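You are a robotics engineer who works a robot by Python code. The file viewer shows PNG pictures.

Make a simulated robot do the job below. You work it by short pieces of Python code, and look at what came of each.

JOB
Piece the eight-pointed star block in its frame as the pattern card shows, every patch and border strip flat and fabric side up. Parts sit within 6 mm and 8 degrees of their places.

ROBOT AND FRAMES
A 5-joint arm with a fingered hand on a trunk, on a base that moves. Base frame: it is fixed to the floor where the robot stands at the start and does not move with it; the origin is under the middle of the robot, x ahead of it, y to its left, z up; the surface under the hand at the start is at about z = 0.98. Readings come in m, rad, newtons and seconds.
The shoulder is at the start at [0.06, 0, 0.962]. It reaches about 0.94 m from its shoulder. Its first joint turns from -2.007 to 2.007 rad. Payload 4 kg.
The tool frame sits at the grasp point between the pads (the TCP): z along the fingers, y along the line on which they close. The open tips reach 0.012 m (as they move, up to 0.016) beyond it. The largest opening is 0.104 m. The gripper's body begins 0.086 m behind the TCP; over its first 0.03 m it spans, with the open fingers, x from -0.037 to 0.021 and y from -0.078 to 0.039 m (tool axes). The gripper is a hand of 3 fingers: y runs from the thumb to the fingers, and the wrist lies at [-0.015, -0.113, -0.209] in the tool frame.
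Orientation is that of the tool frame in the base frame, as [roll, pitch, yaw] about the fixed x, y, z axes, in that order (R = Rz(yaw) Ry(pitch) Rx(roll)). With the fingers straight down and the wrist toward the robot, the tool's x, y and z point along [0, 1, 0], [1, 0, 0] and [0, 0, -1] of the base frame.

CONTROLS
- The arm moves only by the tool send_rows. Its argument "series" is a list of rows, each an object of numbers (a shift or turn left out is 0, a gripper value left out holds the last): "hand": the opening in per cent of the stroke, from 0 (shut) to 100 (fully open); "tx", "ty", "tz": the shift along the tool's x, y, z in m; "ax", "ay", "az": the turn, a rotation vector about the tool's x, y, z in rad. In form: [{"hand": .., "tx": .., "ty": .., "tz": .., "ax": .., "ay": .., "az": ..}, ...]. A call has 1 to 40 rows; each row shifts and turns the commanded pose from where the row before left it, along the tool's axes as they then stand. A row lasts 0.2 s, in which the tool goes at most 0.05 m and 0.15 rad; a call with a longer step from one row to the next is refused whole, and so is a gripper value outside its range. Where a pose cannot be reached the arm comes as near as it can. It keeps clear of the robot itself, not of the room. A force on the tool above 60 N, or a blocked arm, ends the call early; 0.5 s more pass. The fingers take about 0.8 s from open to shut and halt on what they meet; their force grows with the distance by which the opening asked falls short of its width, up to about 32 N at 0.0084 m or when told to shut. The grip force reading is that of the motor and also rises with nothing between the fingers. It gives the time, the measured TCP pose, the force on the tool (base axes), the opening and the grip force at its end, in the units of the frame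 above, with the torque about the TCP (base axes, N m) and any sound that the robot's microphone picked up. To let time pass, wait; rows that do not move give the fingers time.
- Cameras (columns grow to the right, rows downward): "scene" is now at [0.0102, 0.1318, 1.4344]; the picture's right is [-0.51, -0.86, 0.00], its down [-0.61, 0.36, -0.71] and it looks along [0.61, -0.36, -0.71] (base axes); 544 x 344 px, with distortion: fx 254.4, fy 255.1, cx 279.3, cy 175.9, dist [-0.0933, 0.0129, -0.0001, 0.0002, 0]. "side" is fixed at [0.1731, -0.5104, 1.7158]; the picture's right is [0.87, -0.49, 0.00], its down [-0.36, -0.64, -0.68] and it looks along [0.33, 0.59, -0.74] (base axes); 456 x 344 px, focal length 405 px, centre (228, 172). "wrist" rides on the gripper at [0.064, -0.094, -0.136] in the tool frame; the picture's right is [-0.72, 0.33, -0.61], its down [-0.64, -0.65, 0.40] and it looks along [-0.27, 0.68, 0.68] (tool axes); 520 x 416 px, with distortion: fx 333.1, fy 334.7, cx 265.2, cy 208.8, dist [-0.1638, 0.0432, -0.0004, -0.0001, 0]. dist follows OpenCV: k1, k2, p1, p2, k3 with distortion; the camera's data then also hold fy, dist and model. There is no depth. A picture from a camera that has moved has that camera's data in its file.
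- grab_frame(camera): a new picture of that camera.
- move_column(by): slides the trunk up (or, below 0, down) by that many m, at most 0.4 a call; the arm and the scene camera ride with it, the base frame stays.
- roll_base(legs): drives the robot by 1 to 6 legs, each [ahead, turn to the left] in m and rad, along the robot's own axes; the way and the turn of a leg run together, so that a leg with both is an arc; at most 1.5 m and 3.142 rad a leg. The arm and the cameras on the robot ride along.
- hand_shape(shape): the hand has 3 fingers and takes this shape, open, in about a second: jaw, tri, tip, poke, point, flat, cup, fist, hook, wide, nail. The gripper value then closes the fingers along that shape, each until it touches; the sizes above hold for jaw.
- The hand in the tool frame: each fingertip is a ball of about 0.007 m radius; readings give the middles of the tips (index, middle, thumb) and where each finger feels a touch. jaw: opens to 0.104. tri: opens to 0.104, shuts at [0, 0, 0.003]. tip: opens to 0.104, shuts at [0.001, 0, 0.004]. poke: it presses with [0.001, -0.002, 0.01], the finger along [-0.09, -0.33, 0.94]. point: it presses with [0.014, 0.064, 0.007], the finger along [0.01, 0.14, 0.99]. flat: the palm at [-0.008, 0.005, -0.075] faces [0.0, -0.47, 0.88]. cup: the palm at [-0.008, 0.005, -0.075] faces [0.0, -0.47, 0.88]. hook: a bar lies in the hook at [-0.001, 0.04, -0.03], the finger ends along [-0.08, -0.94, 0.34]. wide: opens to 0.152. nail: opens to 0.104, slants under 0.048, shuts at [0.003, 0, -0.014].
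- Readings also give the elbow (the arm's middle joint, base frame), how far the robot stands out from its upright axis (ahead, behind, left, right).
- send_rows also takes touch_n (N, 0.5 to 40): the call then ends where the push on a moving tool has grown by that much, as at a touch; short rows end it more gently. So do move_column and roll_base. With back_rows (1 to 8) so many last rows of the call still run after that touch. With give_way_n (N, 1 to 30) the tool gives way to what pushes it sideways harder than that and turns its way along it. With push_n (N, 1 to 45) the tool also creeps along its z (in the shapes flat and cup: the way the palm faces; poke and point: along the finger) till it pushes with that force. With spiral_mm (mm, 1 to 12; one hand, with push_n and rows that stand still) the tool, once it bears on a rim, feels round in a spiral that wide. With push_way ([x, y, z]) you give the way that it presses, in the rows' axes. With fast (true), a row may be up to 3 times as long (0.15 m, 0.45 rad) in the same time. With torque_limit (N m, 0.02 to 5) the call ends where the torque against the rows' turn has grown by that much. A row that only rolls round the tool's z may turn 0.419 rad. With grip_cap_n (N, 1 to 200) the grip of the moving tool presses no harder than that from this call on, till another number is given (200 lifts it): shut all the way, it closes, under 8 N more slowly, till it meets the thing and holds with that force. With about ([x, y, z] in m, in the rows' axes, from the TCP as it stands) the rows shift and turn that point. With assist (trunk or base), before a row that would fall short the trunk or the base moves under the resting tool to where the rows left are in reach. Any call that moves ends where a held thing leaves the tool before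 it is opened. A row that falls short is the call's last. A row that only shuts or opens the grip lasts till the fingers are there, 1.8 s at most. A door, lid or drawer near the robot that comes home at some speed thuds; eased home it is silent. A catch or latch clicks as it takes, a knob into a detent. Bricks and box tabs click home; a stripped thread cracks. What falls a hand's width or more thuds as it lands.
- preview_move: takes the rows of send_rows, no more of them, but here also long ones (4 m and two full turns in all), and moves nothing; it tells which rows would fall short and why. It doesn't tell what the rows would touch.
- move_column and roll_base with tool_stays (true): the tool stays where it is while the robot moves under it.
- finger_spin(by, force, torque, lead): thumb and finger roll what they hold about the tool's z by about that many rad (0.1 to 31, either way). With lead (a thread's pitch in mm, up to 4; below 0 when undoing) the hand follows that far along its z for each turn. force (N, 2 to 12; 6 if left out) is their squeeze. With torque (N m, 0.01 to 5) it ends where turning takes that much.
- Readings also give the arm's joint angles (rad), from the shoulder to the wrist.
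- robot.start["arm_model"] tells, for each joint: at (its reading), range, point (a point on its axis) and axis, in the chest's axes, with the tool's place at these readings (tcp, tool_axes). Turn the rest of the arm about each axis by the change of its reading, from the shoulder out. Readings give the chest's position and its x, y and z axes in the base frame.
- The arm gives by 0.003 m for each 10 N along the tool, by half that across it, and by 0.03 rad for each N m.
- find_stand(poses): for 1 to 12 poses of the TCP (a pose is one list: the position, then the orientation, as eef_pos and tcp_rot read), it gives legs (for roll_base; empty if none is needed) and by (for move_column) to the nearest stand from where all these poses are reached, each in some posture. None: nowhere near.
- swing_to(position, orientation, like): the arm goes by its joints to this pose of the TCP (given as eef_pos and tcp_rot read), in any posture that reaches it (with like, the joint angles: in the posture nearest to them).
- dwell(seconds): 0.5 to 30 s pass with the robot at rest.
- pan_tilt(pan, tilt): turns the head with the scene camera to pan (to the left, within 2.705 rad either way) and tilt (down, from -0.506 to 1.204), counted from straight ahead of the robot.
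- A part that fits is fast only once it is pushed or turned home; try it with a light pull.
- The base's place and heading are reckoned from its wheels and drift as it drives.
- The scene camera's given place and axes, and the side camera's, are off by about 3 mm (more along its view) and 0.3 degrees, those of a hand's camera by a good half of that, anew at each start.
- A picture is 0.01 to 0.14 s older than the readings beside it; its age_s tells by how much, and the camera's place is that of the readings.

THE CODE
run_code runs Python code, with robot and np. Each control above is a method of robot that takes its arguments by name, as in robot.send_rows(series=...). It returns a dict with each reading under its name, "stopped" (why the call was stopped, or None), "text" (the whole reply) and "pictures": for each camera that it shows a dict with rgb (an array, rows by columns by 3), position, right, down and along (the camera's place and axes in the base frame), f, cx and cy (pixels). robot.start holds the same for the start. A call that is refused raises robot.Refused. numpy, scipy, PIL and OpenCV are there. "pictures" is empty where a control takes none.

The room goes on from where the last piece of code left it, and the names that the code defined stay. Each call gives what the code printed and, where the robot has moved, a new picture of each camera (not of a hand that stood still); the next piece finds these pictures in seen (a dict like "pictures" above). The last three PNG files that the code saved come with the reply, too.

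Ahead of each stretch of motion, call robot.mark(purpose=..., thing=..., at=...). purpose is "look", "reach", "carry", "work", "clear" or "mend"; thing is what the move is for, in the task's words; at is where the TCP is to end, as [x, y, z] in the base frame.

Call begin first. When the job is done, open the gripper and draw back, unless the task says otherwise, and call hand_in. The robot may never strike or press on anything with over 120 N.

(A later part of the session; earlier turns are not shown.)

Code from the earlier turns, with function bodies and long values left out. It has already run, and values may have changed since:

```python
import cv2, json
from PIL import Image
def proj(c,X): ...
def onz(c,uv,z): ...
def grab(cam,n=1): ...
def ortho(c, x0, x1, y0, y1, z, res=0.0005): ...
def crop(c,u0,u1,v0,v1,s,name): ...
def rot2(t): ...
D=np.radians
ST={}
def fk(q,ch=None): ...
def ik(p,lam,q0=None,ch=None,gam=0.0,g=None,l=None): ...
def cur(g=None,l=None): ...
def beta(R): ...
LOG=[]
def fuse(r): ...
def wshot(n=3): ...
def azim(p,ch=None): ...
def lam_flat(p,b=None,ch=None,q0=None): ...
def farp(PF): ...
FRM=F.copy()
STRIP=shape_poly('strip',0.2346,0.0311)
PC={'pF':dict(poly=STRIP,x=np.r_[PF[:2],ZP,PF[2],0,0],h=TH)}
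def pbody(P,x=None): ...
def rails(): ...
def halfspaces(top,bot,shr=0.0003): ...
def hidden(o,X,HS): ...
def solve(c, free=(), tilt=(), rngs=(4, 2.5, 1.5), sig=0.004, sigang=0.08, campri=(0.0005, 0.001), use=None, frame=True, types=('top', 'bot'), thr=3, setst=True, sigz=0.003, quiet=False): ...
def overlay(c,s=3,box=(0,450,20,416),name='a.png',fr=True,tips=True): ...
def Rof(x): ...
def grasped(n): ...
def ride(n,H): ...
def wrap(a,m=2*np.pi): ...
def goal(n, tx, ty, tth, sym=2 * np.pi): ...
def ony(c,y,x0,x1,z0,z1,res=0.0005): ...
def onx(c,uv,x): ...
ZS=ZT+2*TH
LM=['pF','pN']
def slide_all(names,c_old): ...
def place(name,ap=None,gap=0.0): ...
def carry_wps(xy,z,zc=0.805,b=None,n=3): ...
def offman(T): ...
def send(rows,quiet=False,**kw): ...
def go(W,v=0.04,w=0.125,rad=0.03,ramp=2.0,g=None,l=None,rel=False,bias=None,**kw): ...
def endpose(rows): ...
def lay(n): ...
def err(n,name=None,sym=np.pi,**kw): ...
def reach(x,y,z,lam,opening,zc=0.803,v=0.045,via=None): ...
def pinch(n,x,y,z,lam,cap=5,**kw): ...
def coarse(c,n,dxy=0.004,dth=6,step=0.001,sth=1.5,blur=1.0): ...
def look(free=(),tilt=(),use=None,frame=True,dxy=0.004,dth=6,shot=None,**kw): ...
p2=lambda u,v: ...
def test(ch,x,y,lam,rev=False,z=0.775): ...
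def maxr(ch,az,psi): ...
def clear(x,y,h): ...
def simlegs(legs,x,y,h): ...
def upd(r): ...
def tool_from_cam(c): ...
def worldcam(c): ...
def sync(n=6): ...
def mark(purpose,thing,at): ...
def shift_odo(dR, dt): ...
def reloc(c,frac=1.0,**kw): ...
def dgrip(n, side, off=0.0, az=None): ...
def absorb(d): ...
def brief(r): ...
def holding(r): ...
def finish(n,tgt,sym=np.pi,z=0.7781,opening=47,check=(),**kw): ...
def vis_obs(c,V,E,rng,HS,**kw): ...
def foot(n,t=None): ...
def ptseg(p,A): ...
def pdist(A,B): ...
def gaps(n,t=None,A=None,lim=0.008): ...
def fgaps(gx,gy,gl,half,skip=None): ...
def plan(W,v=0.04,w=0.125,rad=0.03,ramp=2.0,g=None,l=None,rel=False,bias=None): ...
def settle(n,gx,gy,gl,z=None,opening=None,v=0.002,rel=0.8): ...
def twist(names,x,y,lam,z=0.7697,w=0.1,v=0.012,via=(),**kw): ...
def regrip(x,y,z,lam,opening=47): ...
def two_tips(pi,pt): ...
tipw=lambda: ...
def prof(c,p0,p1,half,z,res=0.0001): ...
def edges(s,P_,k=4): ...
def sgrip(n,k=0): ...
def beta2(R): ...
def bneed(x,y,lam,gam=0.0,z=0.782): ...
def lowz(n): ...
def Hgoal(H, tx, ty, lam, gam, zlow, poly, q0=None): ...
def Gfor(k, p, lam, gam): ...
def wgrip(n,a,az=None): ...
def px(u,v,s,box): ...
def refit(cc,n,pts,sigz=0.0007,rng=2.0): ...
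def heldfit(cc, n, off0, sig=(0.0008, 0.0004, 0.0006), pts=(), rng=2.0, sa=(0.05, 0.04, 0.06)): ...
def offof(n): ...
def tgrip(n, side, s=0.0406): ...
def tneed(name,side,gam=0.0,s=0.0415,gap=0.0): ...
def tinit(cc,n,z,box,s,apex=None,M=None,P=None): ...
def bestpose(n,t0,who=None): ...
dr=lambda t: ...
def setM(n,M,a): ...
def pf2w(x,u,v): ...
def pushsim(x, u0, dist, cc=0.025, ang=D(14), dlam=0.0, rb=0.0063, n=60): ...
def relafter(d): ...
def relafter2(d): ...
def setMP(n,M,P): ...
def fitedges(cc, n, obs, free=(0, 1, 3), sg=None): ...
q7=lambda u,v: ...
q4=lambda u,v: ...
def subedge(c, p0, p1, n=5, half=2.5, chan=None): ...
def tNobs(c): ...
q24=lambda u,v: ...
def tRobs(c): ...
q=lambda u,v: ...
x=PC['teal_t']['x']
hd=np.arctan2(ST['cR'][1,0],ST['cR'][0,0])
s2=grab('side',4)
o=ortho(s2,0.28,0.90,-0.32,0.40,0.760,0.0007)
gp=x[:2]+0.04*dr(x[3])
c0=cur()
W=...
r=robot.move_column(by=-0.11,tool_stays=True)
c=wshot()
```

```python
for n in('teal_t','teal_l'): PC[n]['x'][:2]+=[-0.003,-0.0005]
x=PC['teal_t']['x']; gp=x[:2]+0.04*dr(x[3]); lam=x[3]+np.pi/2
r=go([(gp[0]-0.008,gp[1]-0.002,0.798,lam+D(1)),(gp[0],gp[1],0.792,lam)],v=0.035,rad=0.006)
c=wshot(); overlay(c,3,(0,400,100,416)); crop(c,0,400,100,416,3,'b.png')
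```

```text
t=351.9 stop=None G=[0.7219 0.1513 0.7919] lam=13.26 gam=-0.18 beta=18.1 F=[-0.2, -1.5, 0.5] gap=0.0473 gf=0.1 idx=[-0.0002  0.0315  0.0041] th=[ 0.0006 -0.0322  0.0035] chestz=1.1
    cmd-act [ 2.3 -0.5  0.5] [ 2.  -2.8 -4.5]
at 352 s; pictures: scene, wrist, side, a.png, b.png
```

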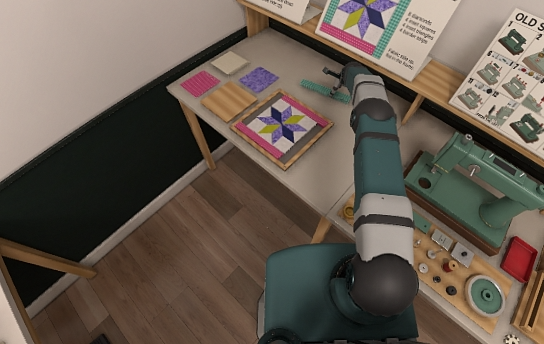

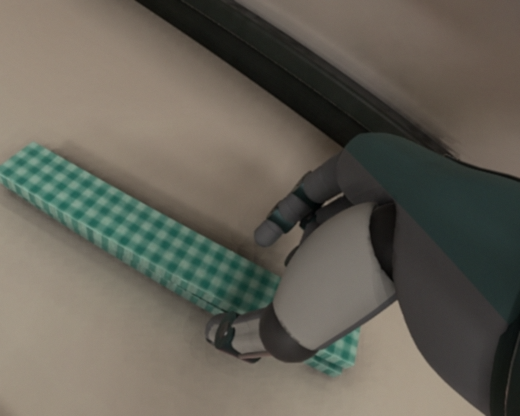

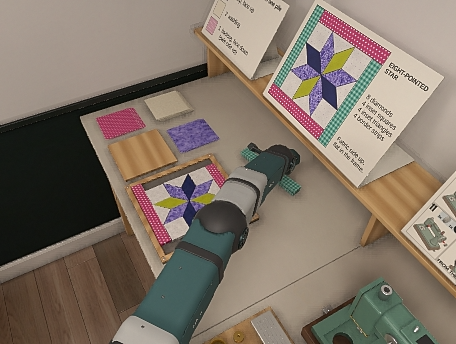

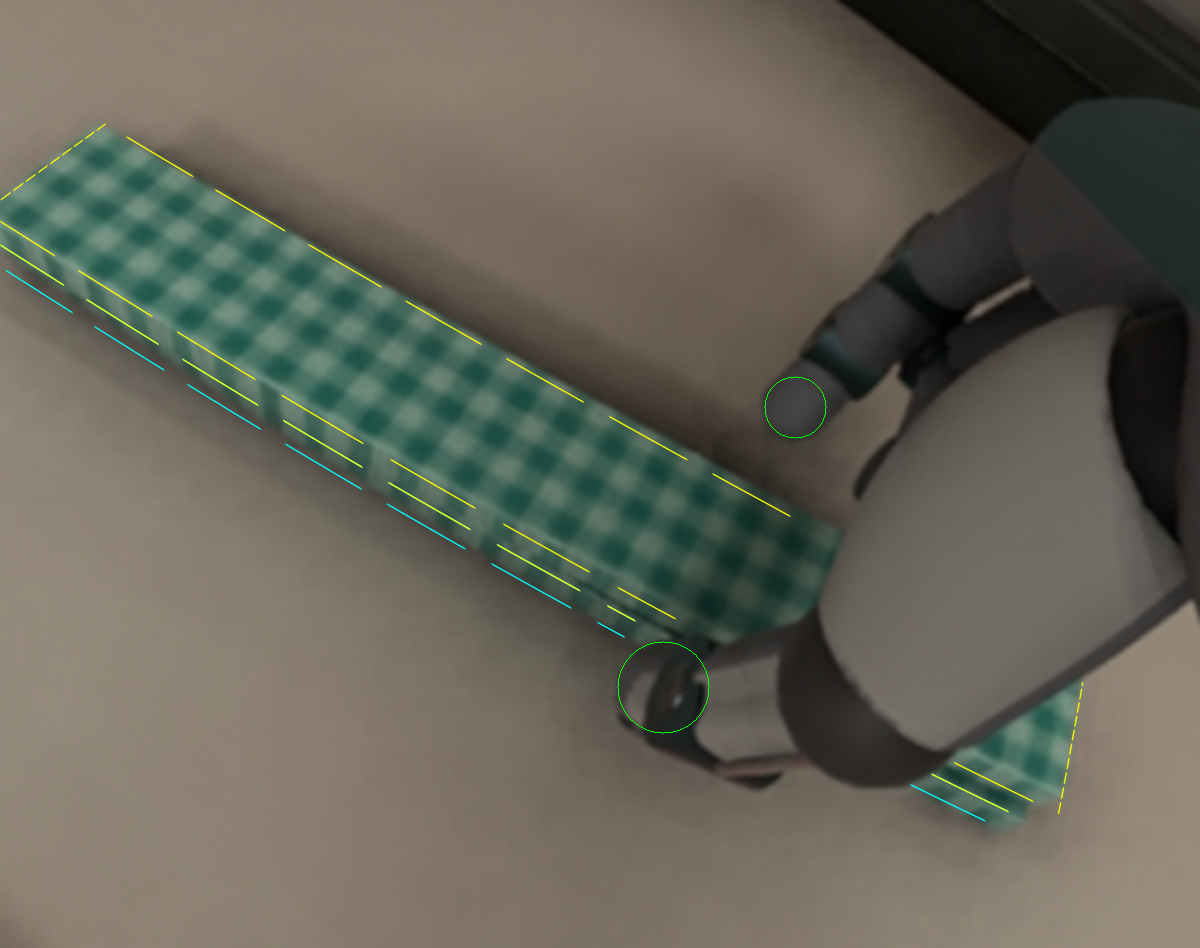

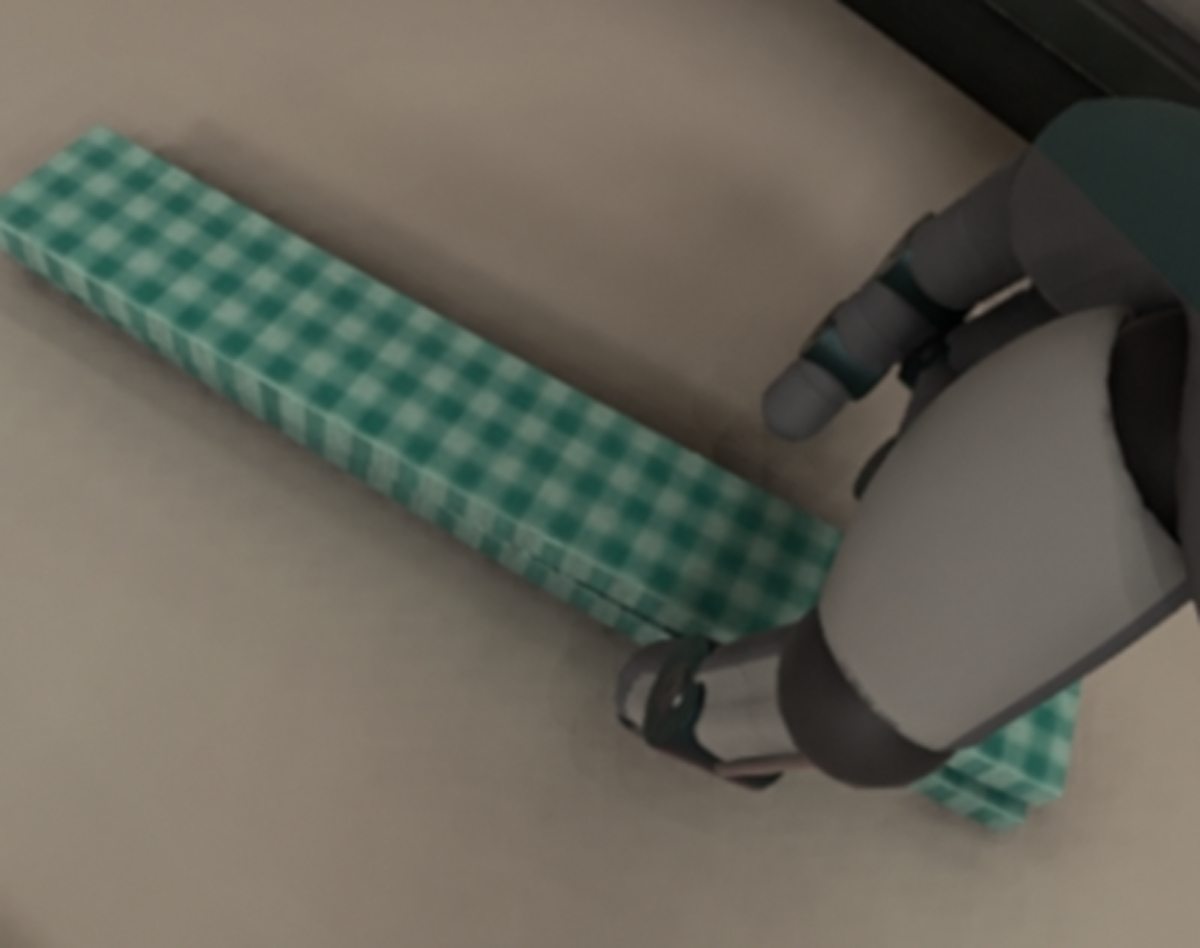

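```python
bx=(0,400,100,416); q=lambda u,v:px(u,v,3,bx)
V=np.vstack(pbody(PC['teal_t'])); print(((proj(c,V)-[0,100])*3).round())
obs=[(1,0,u) for u in subedge(c,q(150,148),q(800,510),6,2)]+[(1,2,u) for u in subedge(c,q(25,180),q(80,138),2,2)]+[(0,3,u) for u in subedge(c,q(1078,705),q(1064,775),2,2)]
fitedges(c,'teal_t',obs)
obs=[(7,6,u) for u in subedge(c,q(420,517),q(620,632),4,2)]+[(7,6,u) for u in subedge(c,q(930,797),q(980,822),2,2)]
PC['teal_l']['x'][:2]=PC['teal_t']['x'][:2]
fitedges(c,'teal_l',obs)
overlay(c,3,bx)
FO=np.array([[0.5885,0.3457],[0.2885,0.3464],[0.2878,0.0466],[0.5878,0.0458]])
POST=np.array([[0.783,-0.155],[0.783,-0.172],[0.95,-0.172],[0.95,-0.155]])[::-1]
MB=np.array([[0.49,-0.252],[0.49,-0.45],[0.78,-0.45],[0.78,-0.252]]); TRAY=np.array([[0.475,-0.185],[0.2,-0.185],[0.2,-0.5],[0.475,-0.5]])
def Gof(C,a,d=0.04): return (*(np.array(C)-d*dr(a)),0.7698,a-np.pi/2)
Cs=[((0.705,0.10),104),((0.675,-0.03),108),((0.645,-0.085),116),((0.60,-0.088),132),((0.565,-0.072),0)]
Cs[-1]=(Cs[-1][0],np.degrees(lam_flat(Cs[-1][0],-24.1))+90); print(Cs)
WD=[Gof(C,D(a)) for C,a in Cs]
pts=np.array([np.r_[cur()[:2],cur()[3]]]+[np.r_[w[:2],w[3]] for w in WD])
for k in range(len(pts)-1):
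    for t in np.linspace(0,1,4,endpoint=False)+0.25:
        p=pts[k]+(pts[k+1]-pts[k])*t; a=p[2]+np.pi/2; A=STRIP@rot2(a).T+p[:2]+0.04*dr(a)
        print(p[:2].round(3),np.degrees(p[2]).round(0),np.degrees(p[2]-azim(p[:2])).round(0),[round(pdist(A,B)*1000) for B in(FO,POST,MB,TRAY)])
```

```text
[[1083.  671.]
 [ 104.  123.]
 [ -17.  210.]
 [1057.  812.]
 [1059.  685.]
 [ 110.  153.]
 [  -6.  241.]
 [1032.  822.]]
teal_t [0.7167 0.1892 0.778 ] [-75.73   0.     0.  ] res [-0.  -0.1  0.   0.2  0.  -0.2  0.4  0.3 -0.6 -0. ] sd [0.1 0.1 1.7]
teal_l [0.716 0.189 0.769] [-78.04   0.     0.  ] res [ 0.1 -0.1 -0.1  0.2 -0.  -0. ] sd [0.6 2.9 1.6]
[((0.705, 0.1), 104), ((0.675, -0.03), 108), ((0.645, -0.085), 116), ((0.6, -0.088), 132), ((0.565, -0.072), np.float64(148.98516666264362))]
[0.72  0.129] 13.0 -23.0 [80, 213, 302, 342]
[0.718 0.106] 14.0 -22.0 [78, 192, 279, 325]
[0.716 0.084] 14.0 -20.0 [76, 170, 257, 310]
[0.715 0.061] 14.0 -19.0 [73, 149, 234, 295]
[0.708 0.029] 15.0 -16.0 [64, 120, 202, 274]
[ 0.701 -0.003] 16.0 -13.0 [55, 93, 170, 254]
[ 0.694 -0.036] 17.0 -10.0 [45, 72, 138, 238]
[ 0.687 -0.068] 18.0 -7.0 [36, 60, 106, 223]
[ 0.681 -0.081] 20.0 -4.0 [25, 61, 93, 214]
[ 0.675 -0.094] 22.0 -1.0 [14, 65, 80, 204]
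[ 0.669 -0.108] 24.0 2.0 [16, 69, 67, 193]
[ 0.663 -0.121] 26.0 5.0 [25, 74, 55, 181]
[ 0.654 -0.12 ] 30.0 9.0 [22, 78, 57, 172]
[ 0.645 -0.119] 34.0 12.0 [26, 82, 60, 162]
[ 0.636 -0.119] 38.0 16.0 [31, 87, 63, 152]
[ 0.627 -0.118] 42.0 19.0 [36, 93, 66, 142]
[ 0.62  -0.111] 46.0 23.0 [37, 97, 76, 138]
[ 0.613 -0.105] 50.0 26.0 [39, 101, 86, 134]
[ 0.606 -0.099] 55.0 30.0 [41, 108, 96, 130]
[ 0.599 -0.093] 59.0 33.0 [44, 115, 106, 128]
at 352 s; pictures: a.png
```

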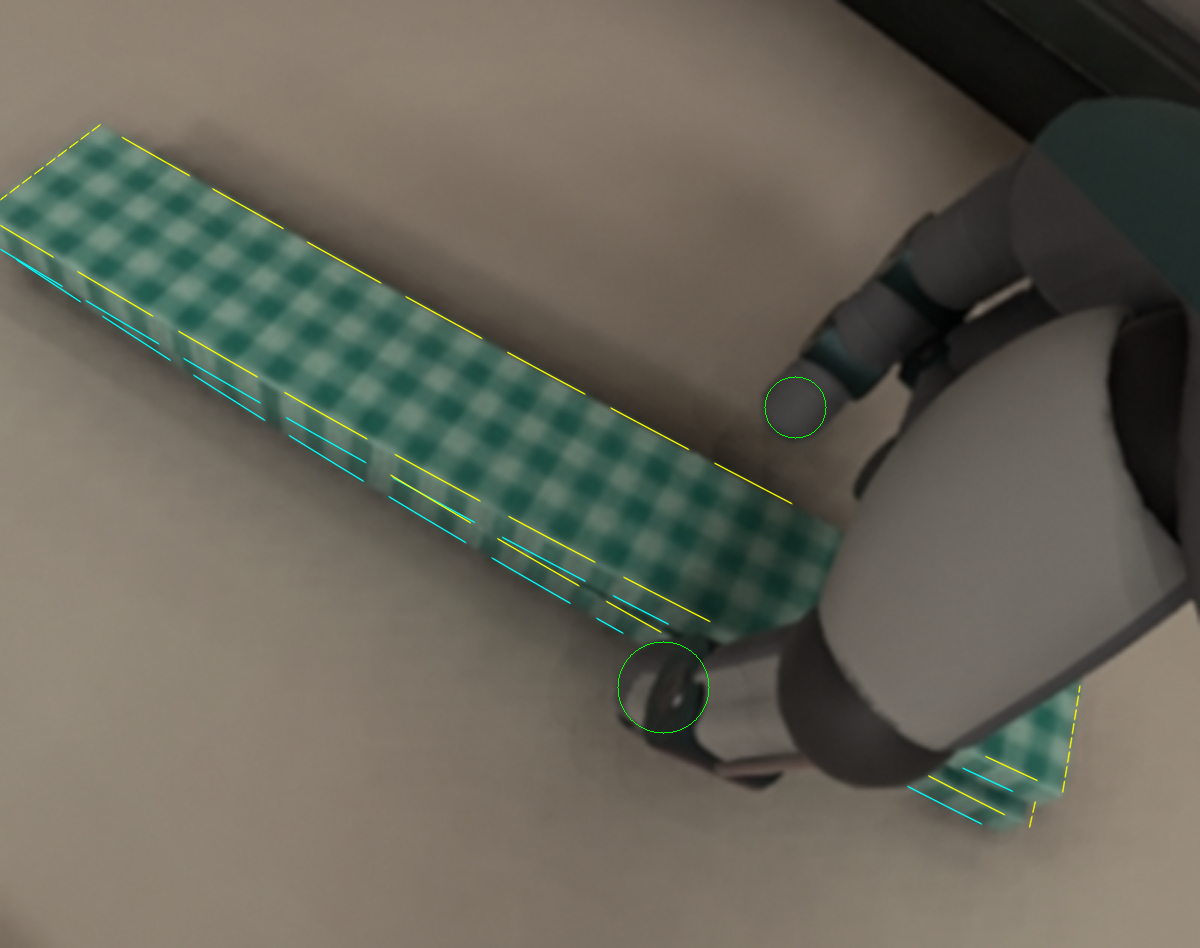

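```python
xt=PC['teal_t']['x']; xl=PC['teal_l']['x']; a=(xt[3]+xl[3])/2; gp=(xt[:2]+xl[:2])/2+0.04*dr(a)
r=pinch('teal',gp[0],gp[1],0.7695,a+np.pi/2,cap=3)
print(holding(r),tipw().round(4))
if holding(r) and r['finger_gap']>0.025:
    Cs=[((0.706,0.10),103.5),((0.682,-0.035),106),((0.65,-0.09),115),((0.60,-0.088),132),((0.565,-0.072),149)]
    WD=[Gof(C,D(a_)) for C,a_ in Cs]
    mark('carry','slide the teal strips to the free table',list(WD[-1][:3]))
    r=twist(['teal_t','teal_l'],*WD[1][:2],WD[1][3],z=0.7699,via=WD[:1],v=0.024)
c=wshot(); overlay(c,3,bx)
```

```text
t=354.5 stop=None G=[0.725  0.1515 0.7698] lam=13.22 gam=-0.09 beta=18.0 F=[-0.9, 0.4, 0.6] gap=0.0264 gf=3.3 idx=[0.0001 0.0196 0.0045] th=[-0.0001 -0.0227  0.0028] chestz=1.1
    {'touch': [[0.0005, 0.0139, 0.0043], None, [-0.001, -0.0184, 0.0042]]}
    cmd-act [ 1.7 -1.   0.2] [ 1.1 -3.  -4.1]
True [[0.7443 0.1566 0.7683]
 [0.7287 0.127  0.8171]
 [0.7033 0.1463 0.77  ]]
t=357.1 stop=None G=[ 0.6944 -0.0725  0.7695] lam=15.74 gam=0.12 beta=5.0 F=[-0.2, 0.3, -0.2] gap=0.0253 gf=2.8 idx=[-0.0003  0.019   0.0044] th=[-0.0001 -0.0227  0.0028] chestz=1.1
    {'touch': [[-0.0005, 0.0128, 0.0039], None, [0.0003, -0.0177, 0.0031]]}
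    cmd-act [-0.5 -0.8  0.7] [-4.9 -0.9  2.6]
at 357 s; pictures: scene, wrist, side, a.png
```

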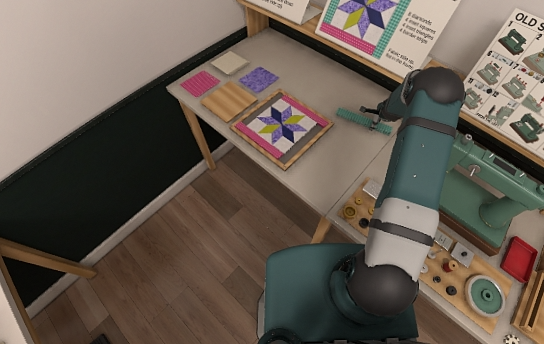

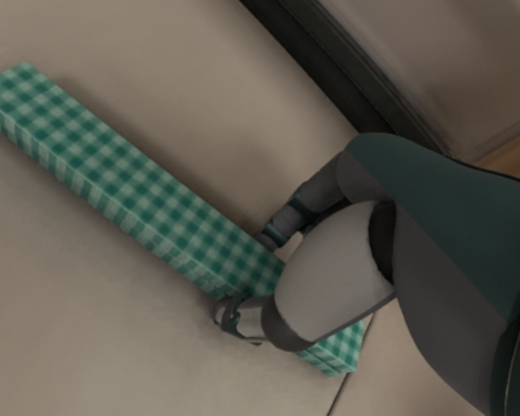

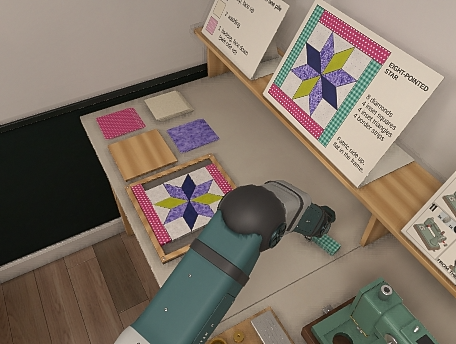

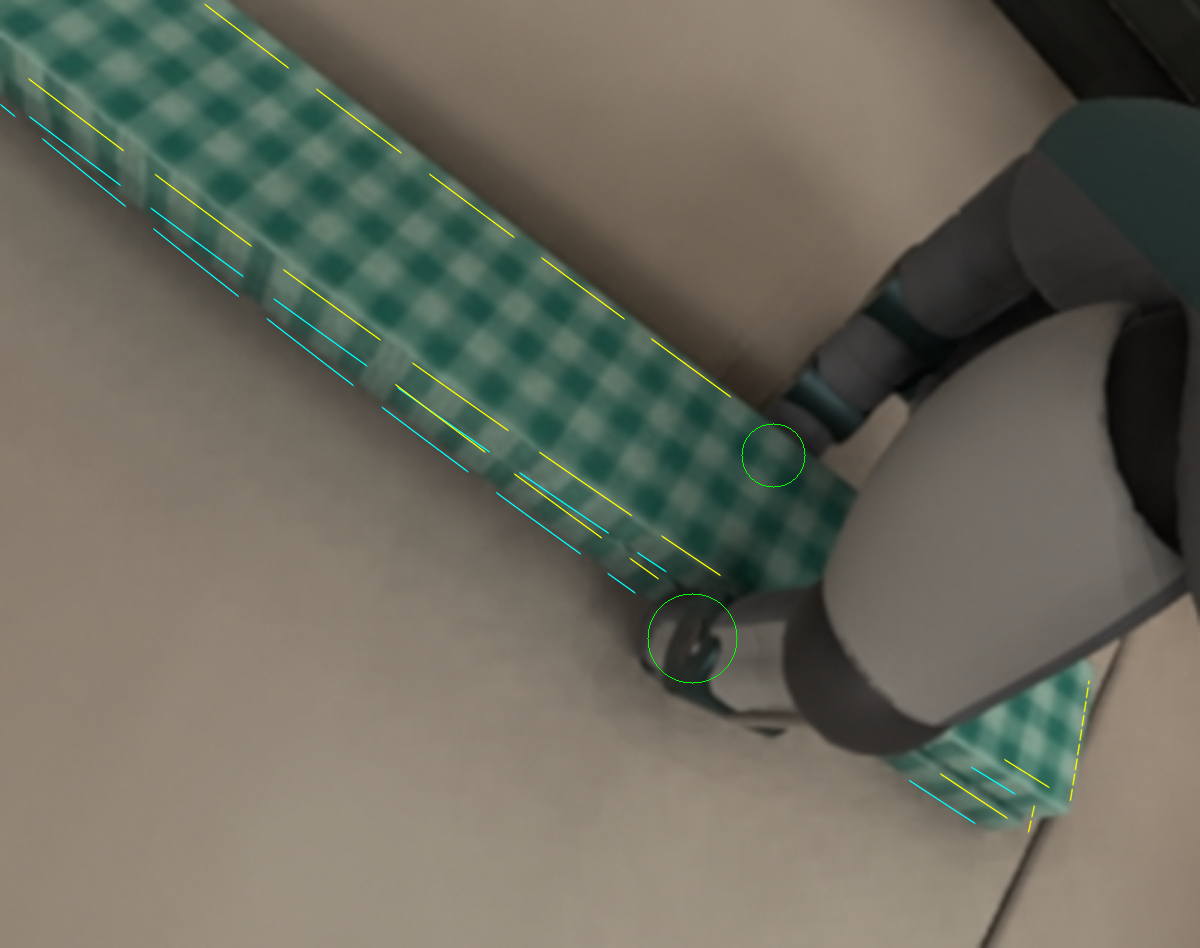

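```python
WD[-1]=Gof((0.565,-0.072),D(150.5))
r=twist(['teal_t','teal_l'],*WD[-1][:2],WD[-1][3],z=0.7699,via=WD[2:4],v=0.018,w=0.08)
c=wshot(); overlay(c,2,(0,520,0,416)); s2=grab('side',4); crop(s2,200,360,200,310,7,'b.png')
```

```text
t=360.6 stop=None G=[ 0.5996 -0.0914  0.7694] lam=60.68 gam=0.07 beta=-29.4 F=[0.1, -0.3, 0.1] gap=0.0254 gf=3.4 idx=[0.0002 0.02   0.004 ] th=[-0.0006 -0.0211  0.0031] chestz=1.1
    {'touch': [[-0.0005, 0.0143, 0.0046], None, [-0.0005, -0.0168, 0.0033]]}
    cmd-act [ 0.  -0.1  1.1] [-2.8  1.5 -1.9]
at 361 s; pictures: scene, wrist, side, a.png, b.png
```

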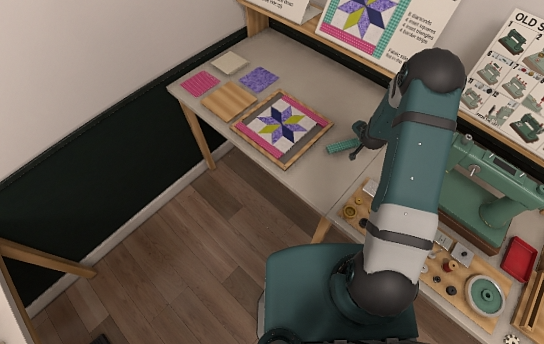

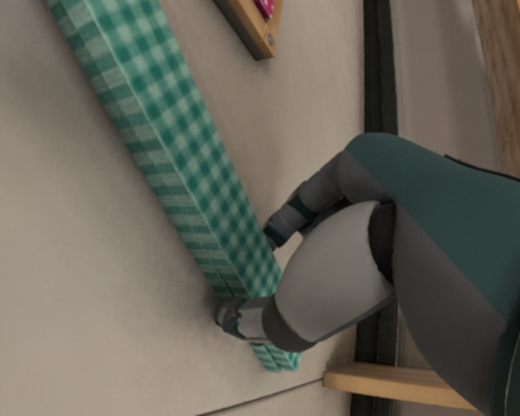

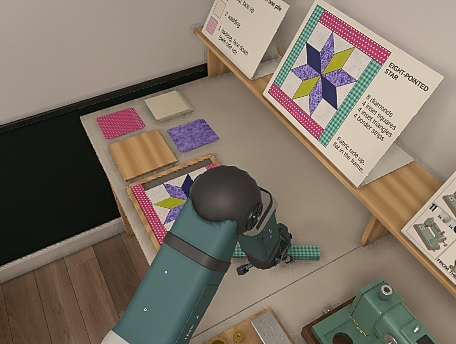

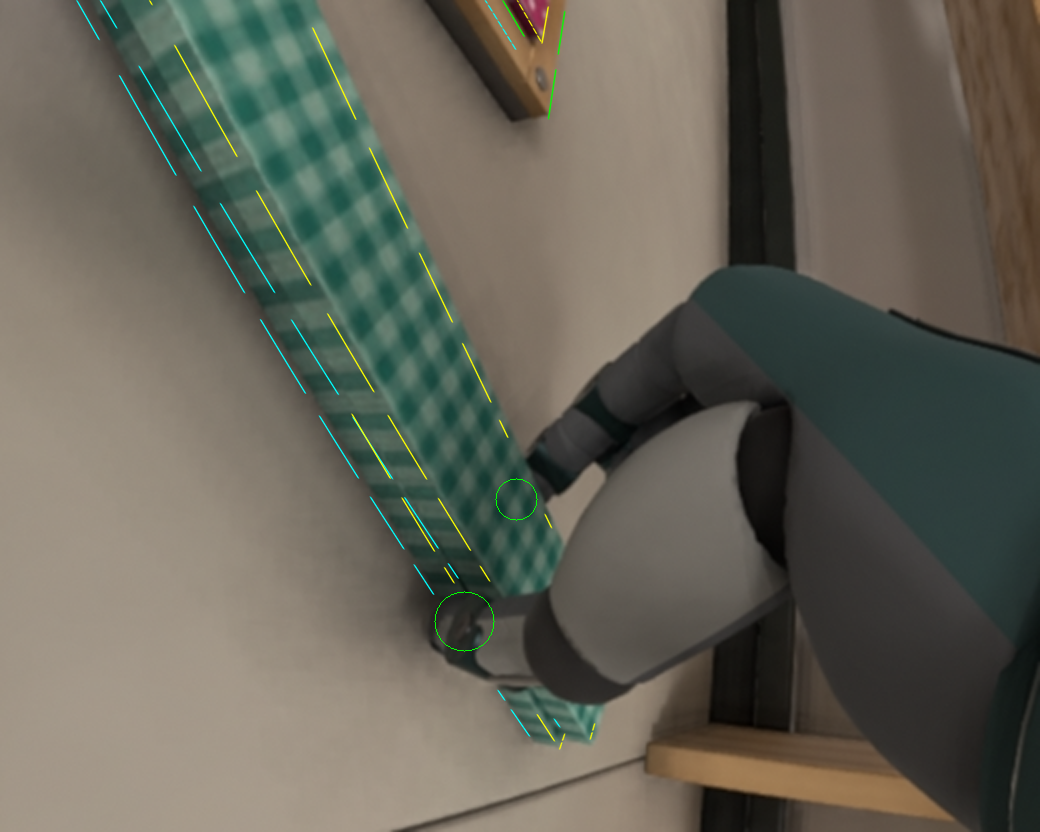

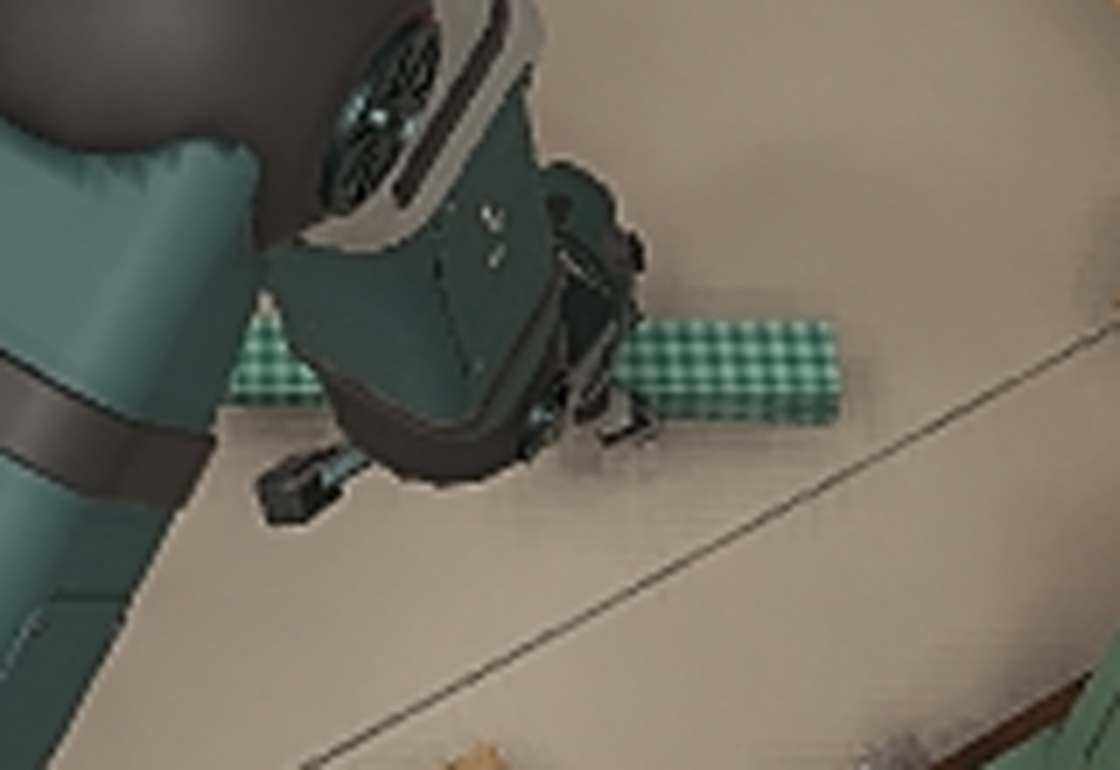

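```python
b0=(0,520,0,416); q=lambda u,v:px(u,v,2,b0)
cc=solve(c,[],use=['pF'],rngs=(2.5,1.5),thr=2)
V=np.vstack(pbody(PC['teal_t'])); print((proj(cc,V)*2).round())
obs=[(1,0,u) for u in subedge(c,q(322,20),q(520,450),7,3)]
print([((u+.5)*2).round() for _,_,u in obs])
crop(c,240,320,320,390,12,'b.png')
obs+=[(0,3,u) for u in subedge(c,q(601,712),q(596,732),2,2)]
fitedges(cc,'teal_t',obs,sg=[0.003,0.003,1,0.05,1,1])
PC['teal_l']['x'][:2]=PC['teal_t']['x'][:2]
obs=[(7,6,u) for u in subedge(c,q(112,30),q(405,545),6,3)]+[(7,6,u) for u in subedge(c,q(505,700),q(525,730),2,2)]
fitedges(cc,'teal_l',obs,sg=[0.003,0.003,1,0.05,1,1])
overlay(cc,2,b0)
xt=PC['teal_t']['x']; print('beta at pick',bneed(xt[0],xt[1],xt[3]+np.pi/2,z=0.7775),'need cL',[round(bneed(0.454,0.314,D(89.86),D(g_),z=0.788),1) for g_ in(0,-4,4)],'cR',[round(bneed(0.4227,0.078,D(89.86),D(g_),z=0.788),1) for g_ in(0,-4,4)])
```

```text
cam corr [ 0.1 -0.   0.2  0.1  0.  -0.1] frame pts 7
[[ 612.  655.]
 [ 227. -149.]
 [  69. -137.]
 [ 589.  738.]
 [ 589.  652.]
 [ 192. -124.]
 [  34. -105.]
 [ 563.  733.]]
[array([324.,  20.]), array([356.,  92.]), array([389., 164.]), array([422., 235.]), array([455., 307.]), array([487., 379.]), array([520., 451.])]
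teal_t [ 0.5697 -0.0706  0.778 ] [-29.23   0.     0.  ] res [-0.2  0.1  0.2 -0.  -0.3  0.2 -0.   1.1 -1.1] sd [0.3 0.2 2.4]
teal_l [ 0.5698 -0.0729  0.769 ] [-31.33   0.     0.  ] res [-1.9 -1.   4.2 -0.6  0.7 -0.9 -0.2 -0.5] sd [2.6 1.6 0.9]
beta at pick -25.98981106881391 need cL [np.float64(-24.1), np.float64(-21.8), np.float64(-26.2)] cR [np.float64(-34.2), np.float64(-31.1), np.float64(-37.0)]
at 361 s; pictures: b.png, a.png
```

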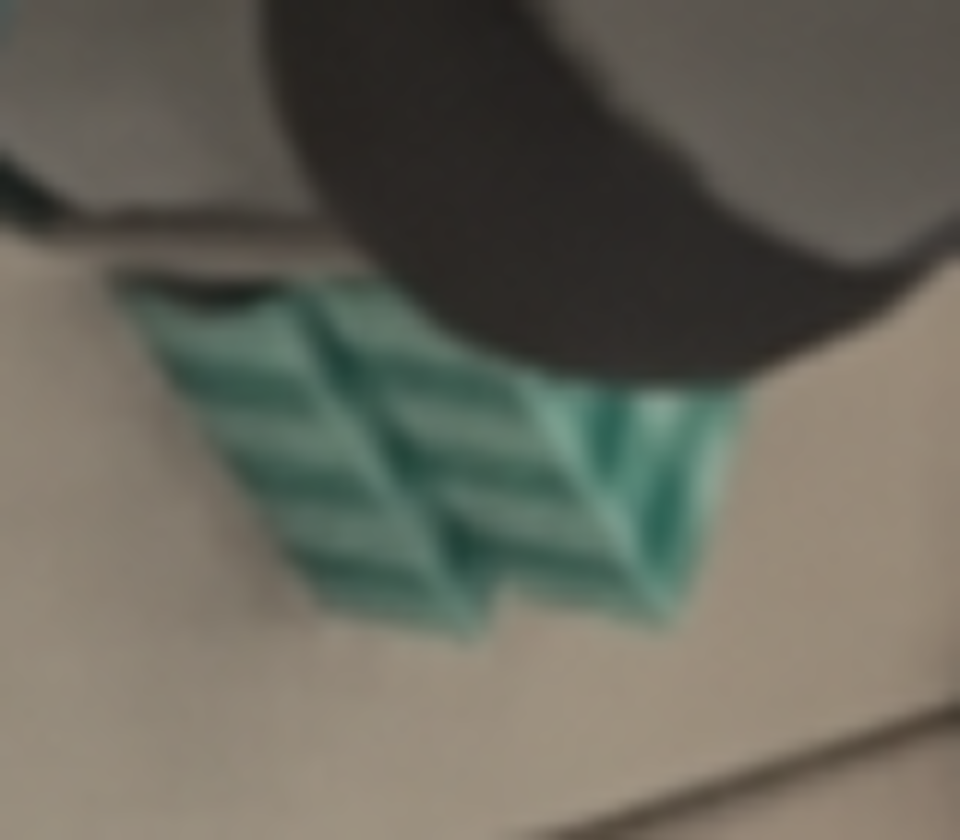

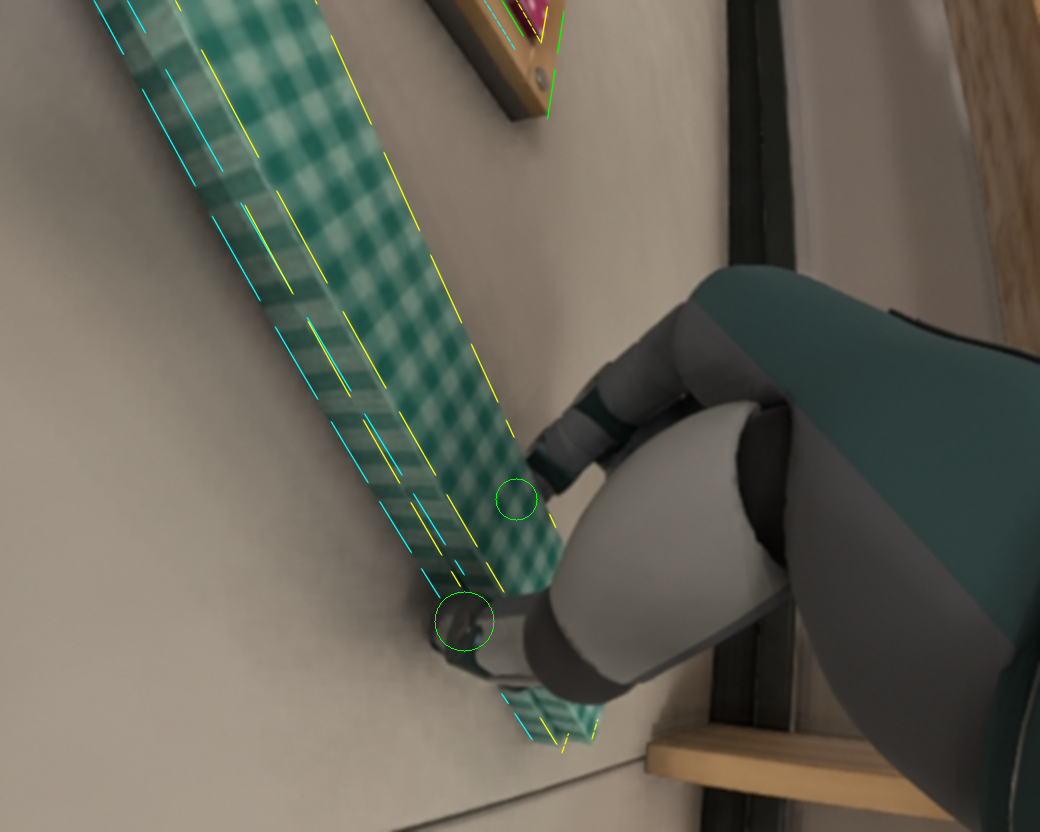

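```python
xt=PC['teal_t']['x']; cen=xt[:2]+0.0005*dr(xt[3])-0.0008*dr(xt[3]+np.pi/2)
mark('reach','top teal strip',[cen[0],cen[1],0.7775])
c0=cur()
rows=[{'hand':44}]+plan([(cen[0],cen[1],0.7785,xt[3]+np.pi/2-D(0.5))],v=0.015,ramp=1.5,rel=True)['rows']
r=send(rows)
c=wshot(); cc=solve(c,[],use=['pF'],rngs=(2.5,1.5),thr=2); overlay(cc,2,b0); crop(c,*b0,2,'b.png')
```

```text
t=362.8 stop=None G=[ 0.5711 -0.0713  0.7784] lam=60.41 gam=-0.06 beta=-25.7 F=[0.1, -0.1, 0.1] gap=0.046 gf=0.1 idx=[0.0006 0.0301 0.0047] th=[-0.0016 -0.0319  0.0026] chestz=1.1
    cmd-act [-1.3  0.3  0.8] [ 0.3  1.7 -3.3]
cam corr [ 0.6 -0.7  0.1  0.3 -0.3 -0.3] frame pts 23
at 363 s; pictures: scene, wrist, side, a.png, b.png
```

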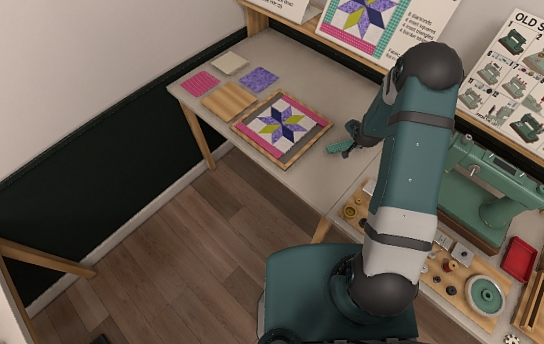

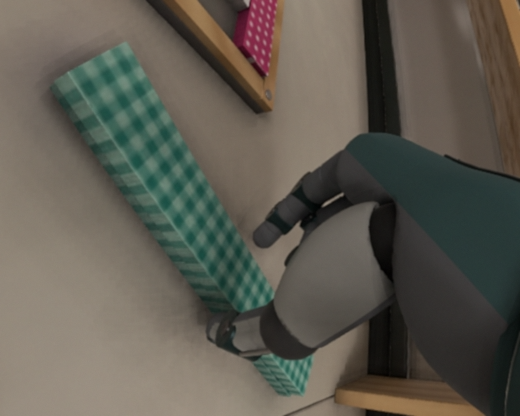

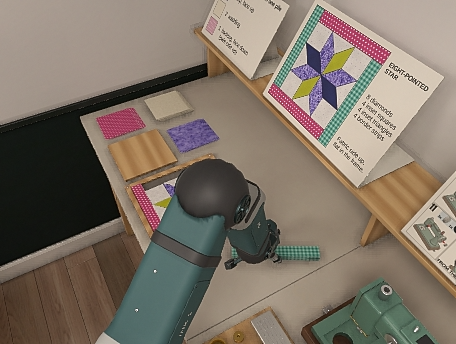

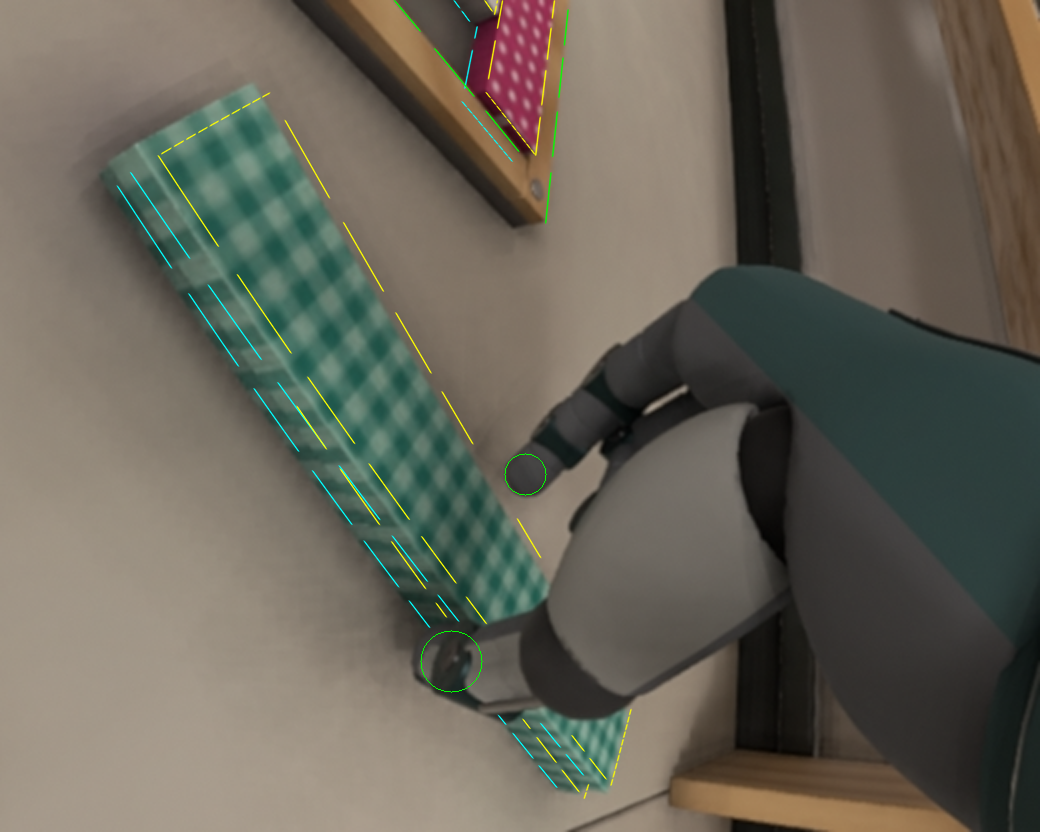

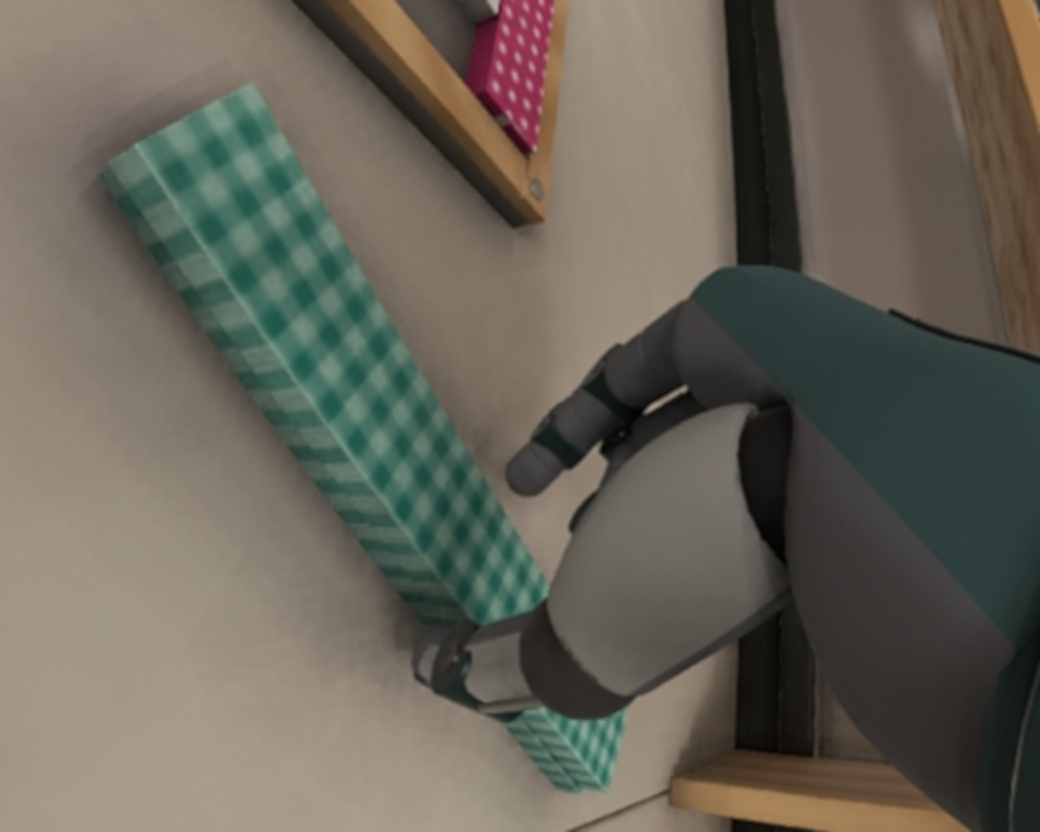

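```python
def stripobs(c,far,left,right,near=None,s=2):
    q=lambda u,v:px(u,v,s,b0)
    obs=[(1,0,u) for u in subedge(c,q(*far[0]),q(*far[1]),8,3)]+[(1,2,u) for u in subedge(c,q(*left[0]),q(*left[1]),4,2.5)]
    if right: obs+=[(0,3,u) for u in subedge(c,q(*right[0]),q(*right[1]),3,2)]
    if near: obs+=[(2,3,q(*p)) for p in near]
    return obs
obs=stripobs(c,[(268,110),(535,565)],[(155,135),(235,92)],[(623,725),(611,775)],[(139,147),(250,313),(370,478),(480,620),(555,722),(606,786)])
fitedges(cc,'teal_t',obs,sg=[0.005,0.005,1,0.05,1,1])
xs=PC['teal_t']['x'].copy()
fitedges(cc,'teal_t',obs,free=range(6),sg=[0.005,0.005,0.003,0.05,0.02,0.02]); PC['teal_t']['x']=xs
for uv in [(139,145),(254,83),(607,790)]: print(onz(cc,[q(*uv)],ZS).round(4))
PC['teal_l']['x'][:2]=xs[:2]
obs=[(7,6,u) for u in subedge(c,q(115,200),q(400,595),6,3)]+[(7,6,u) for u in subedge(c,q(520,740),q(550,778),2,2)]+[(6,None,q(103,178))]
fitedges(cc,'teal_l',obs,sg=[0.003,0.003,1,0.05,1,1])
overlay(cc,2,b0); print(offof('teal_t')*1000,cur())
```

```text
teal_t [ 0.5656 -0.0711  0.778 ] [-29.21   0.     0.  ] res [-0.1  0.4  0.7  0.5  0.4  0.4  0.2  4.5  0.  -0.2 -0.2 -0.1  0.9  0.8
  1.1 -0.6 -0.  -1.  -2.4 -0.7 -0.6] sd [0.1 0.1 0.8]
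teal_t [ 0.5653 -0.072   0.779 ] [-28.44  -2.05   2.21] res [-0.4 -0.1  0.1 -0.1 -0.3 -0.5 -0.8  3.4  0.6  0.  -0.2 -0.4 -0.8 -0.2
  0.7  0.3  0.8 -0.2 -1.8 -0.1 -0.1] sd [0.2 0.4 0.4 3.3 4.8 6.3]
[[ 0.4563 -0.0273  0.778 ]]
[[ 4.713e-01 -4.000e-04  7.780e-01]]
[[ 0.6616 -0.1428  0.778 ]]
teal_l [ 0.5672 -0.0728  0.769 ] [-31.04   0.     0.  ] res [-0.5 -0.1 -0.4  0.3  0.1 -0.  -0.1  0.1 -0.5  0.3] sd [0.1 0.1 0.9]
[ 5.68239721 -2.22288649 -0.45810514] [ 5.71687762e-01 -7.19905686e-02  7.78456653e-01  1.05393404e+00
 -6.53026360e-04]
at 363 s; pictures: a.png
```

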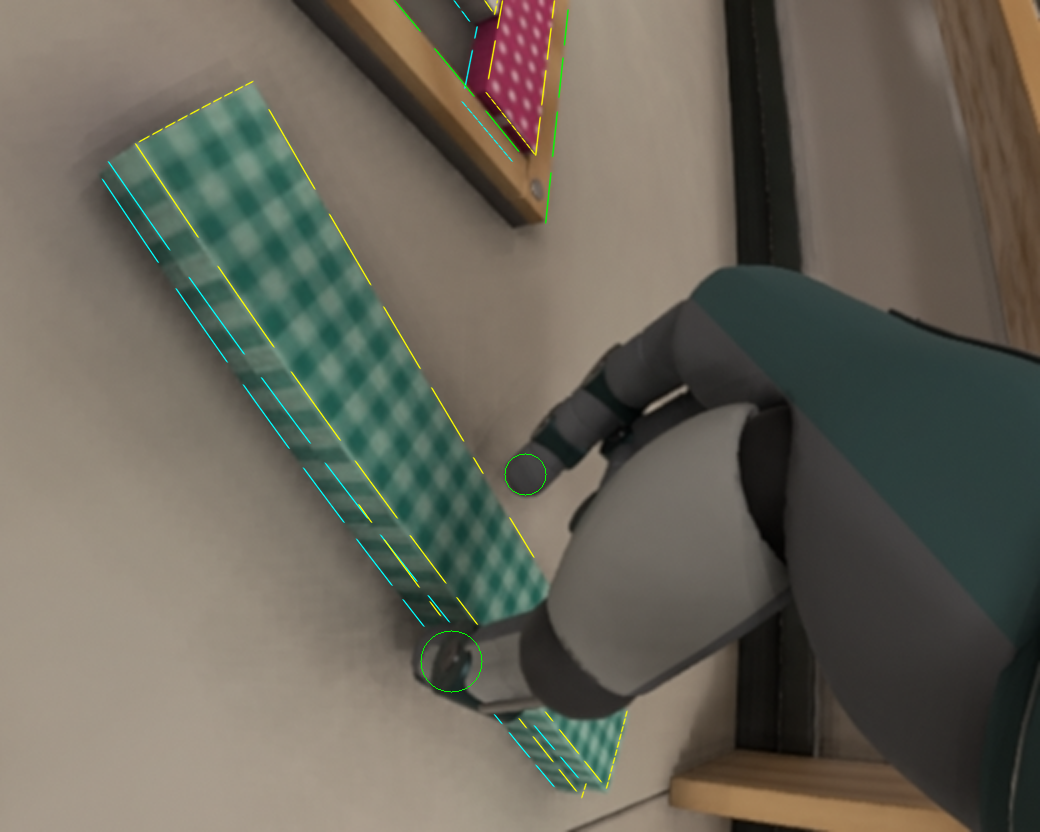

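```python
xt=PC['teal_t']['x']
r=pinch('teal_t',xt[0],xt[1],0.7766,xt[3]+np.pi/2-D(0.5),cap=6)
print(holding(r),tipw().round(4),offof('teal_t')*1000)
if holding(r):
    H=grasped('teal_t'); c0=cur()
    mark('carry','teal strip to the left slot',[0.454,0.314,0.788])
    r=go([(c0[0],c0[1],0.792,c0[3])],v=0.012,ramp=1.5,rel=True); ride('teal_t',H)
c=wshot(); cc=solve(c,[],use=['pF'],rngs=(2.5,1.5),thr=2); overlay(cc,2,b0); crop(c,*b0,2,'b.png')
```

```text
t=365.0 stop=None G=[ 0.5651 -0.0697  0.7761] lam=60.39 gam=0.01 beta=-25.2 F=[0.2, 0.4, -0.6] gap=0.026 gf=5.8 idx=[-0.0005  0.0189  0.0037] th=[ 0.     -0.0219  0.0032] chestz=1.1
    {'touch': [[0.0004, 0.015, 0.004], None, [0.0002, -0.0171, 0.0029]]}
    cmd-act [-0.3 -0.3  1.1] [-1.2 -0.8 -3.2]
True [[ 0.5753 -0.0532  0.7757]
 [ 0.5508 -0.0643  0.8302]
 [ 0.5546 -0.0884  0.7759]] [-1.15884511 -1.02416323  1.93241531]
t=366.0 stop=None G=[ 0.5647 -0.0693  0.7919] lam=60.40 gam=0.01 beta=-25.1 F=[0.5, 0.0, -0.1] gap=0.0267 gf=5.7 idx=[-0.0005  0.0189  0.0037] th=[ 0.     -0.0219  0.0032] chestz=1.1
    {'touch': [[-0.0003, 0.0153, 0.0038], None, [-0.0003, -0.0163, 0.0033]]}
    cmd-act [0.3 0.1 0.8] [-1.9 -2.2 -1.9]
cam corr [ 0.  -0.6 -0.5 -0.2 -0.2  0. ] frame pts 29
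at 366 s; pictures: scene, wrist, side, a.png, b.png
```

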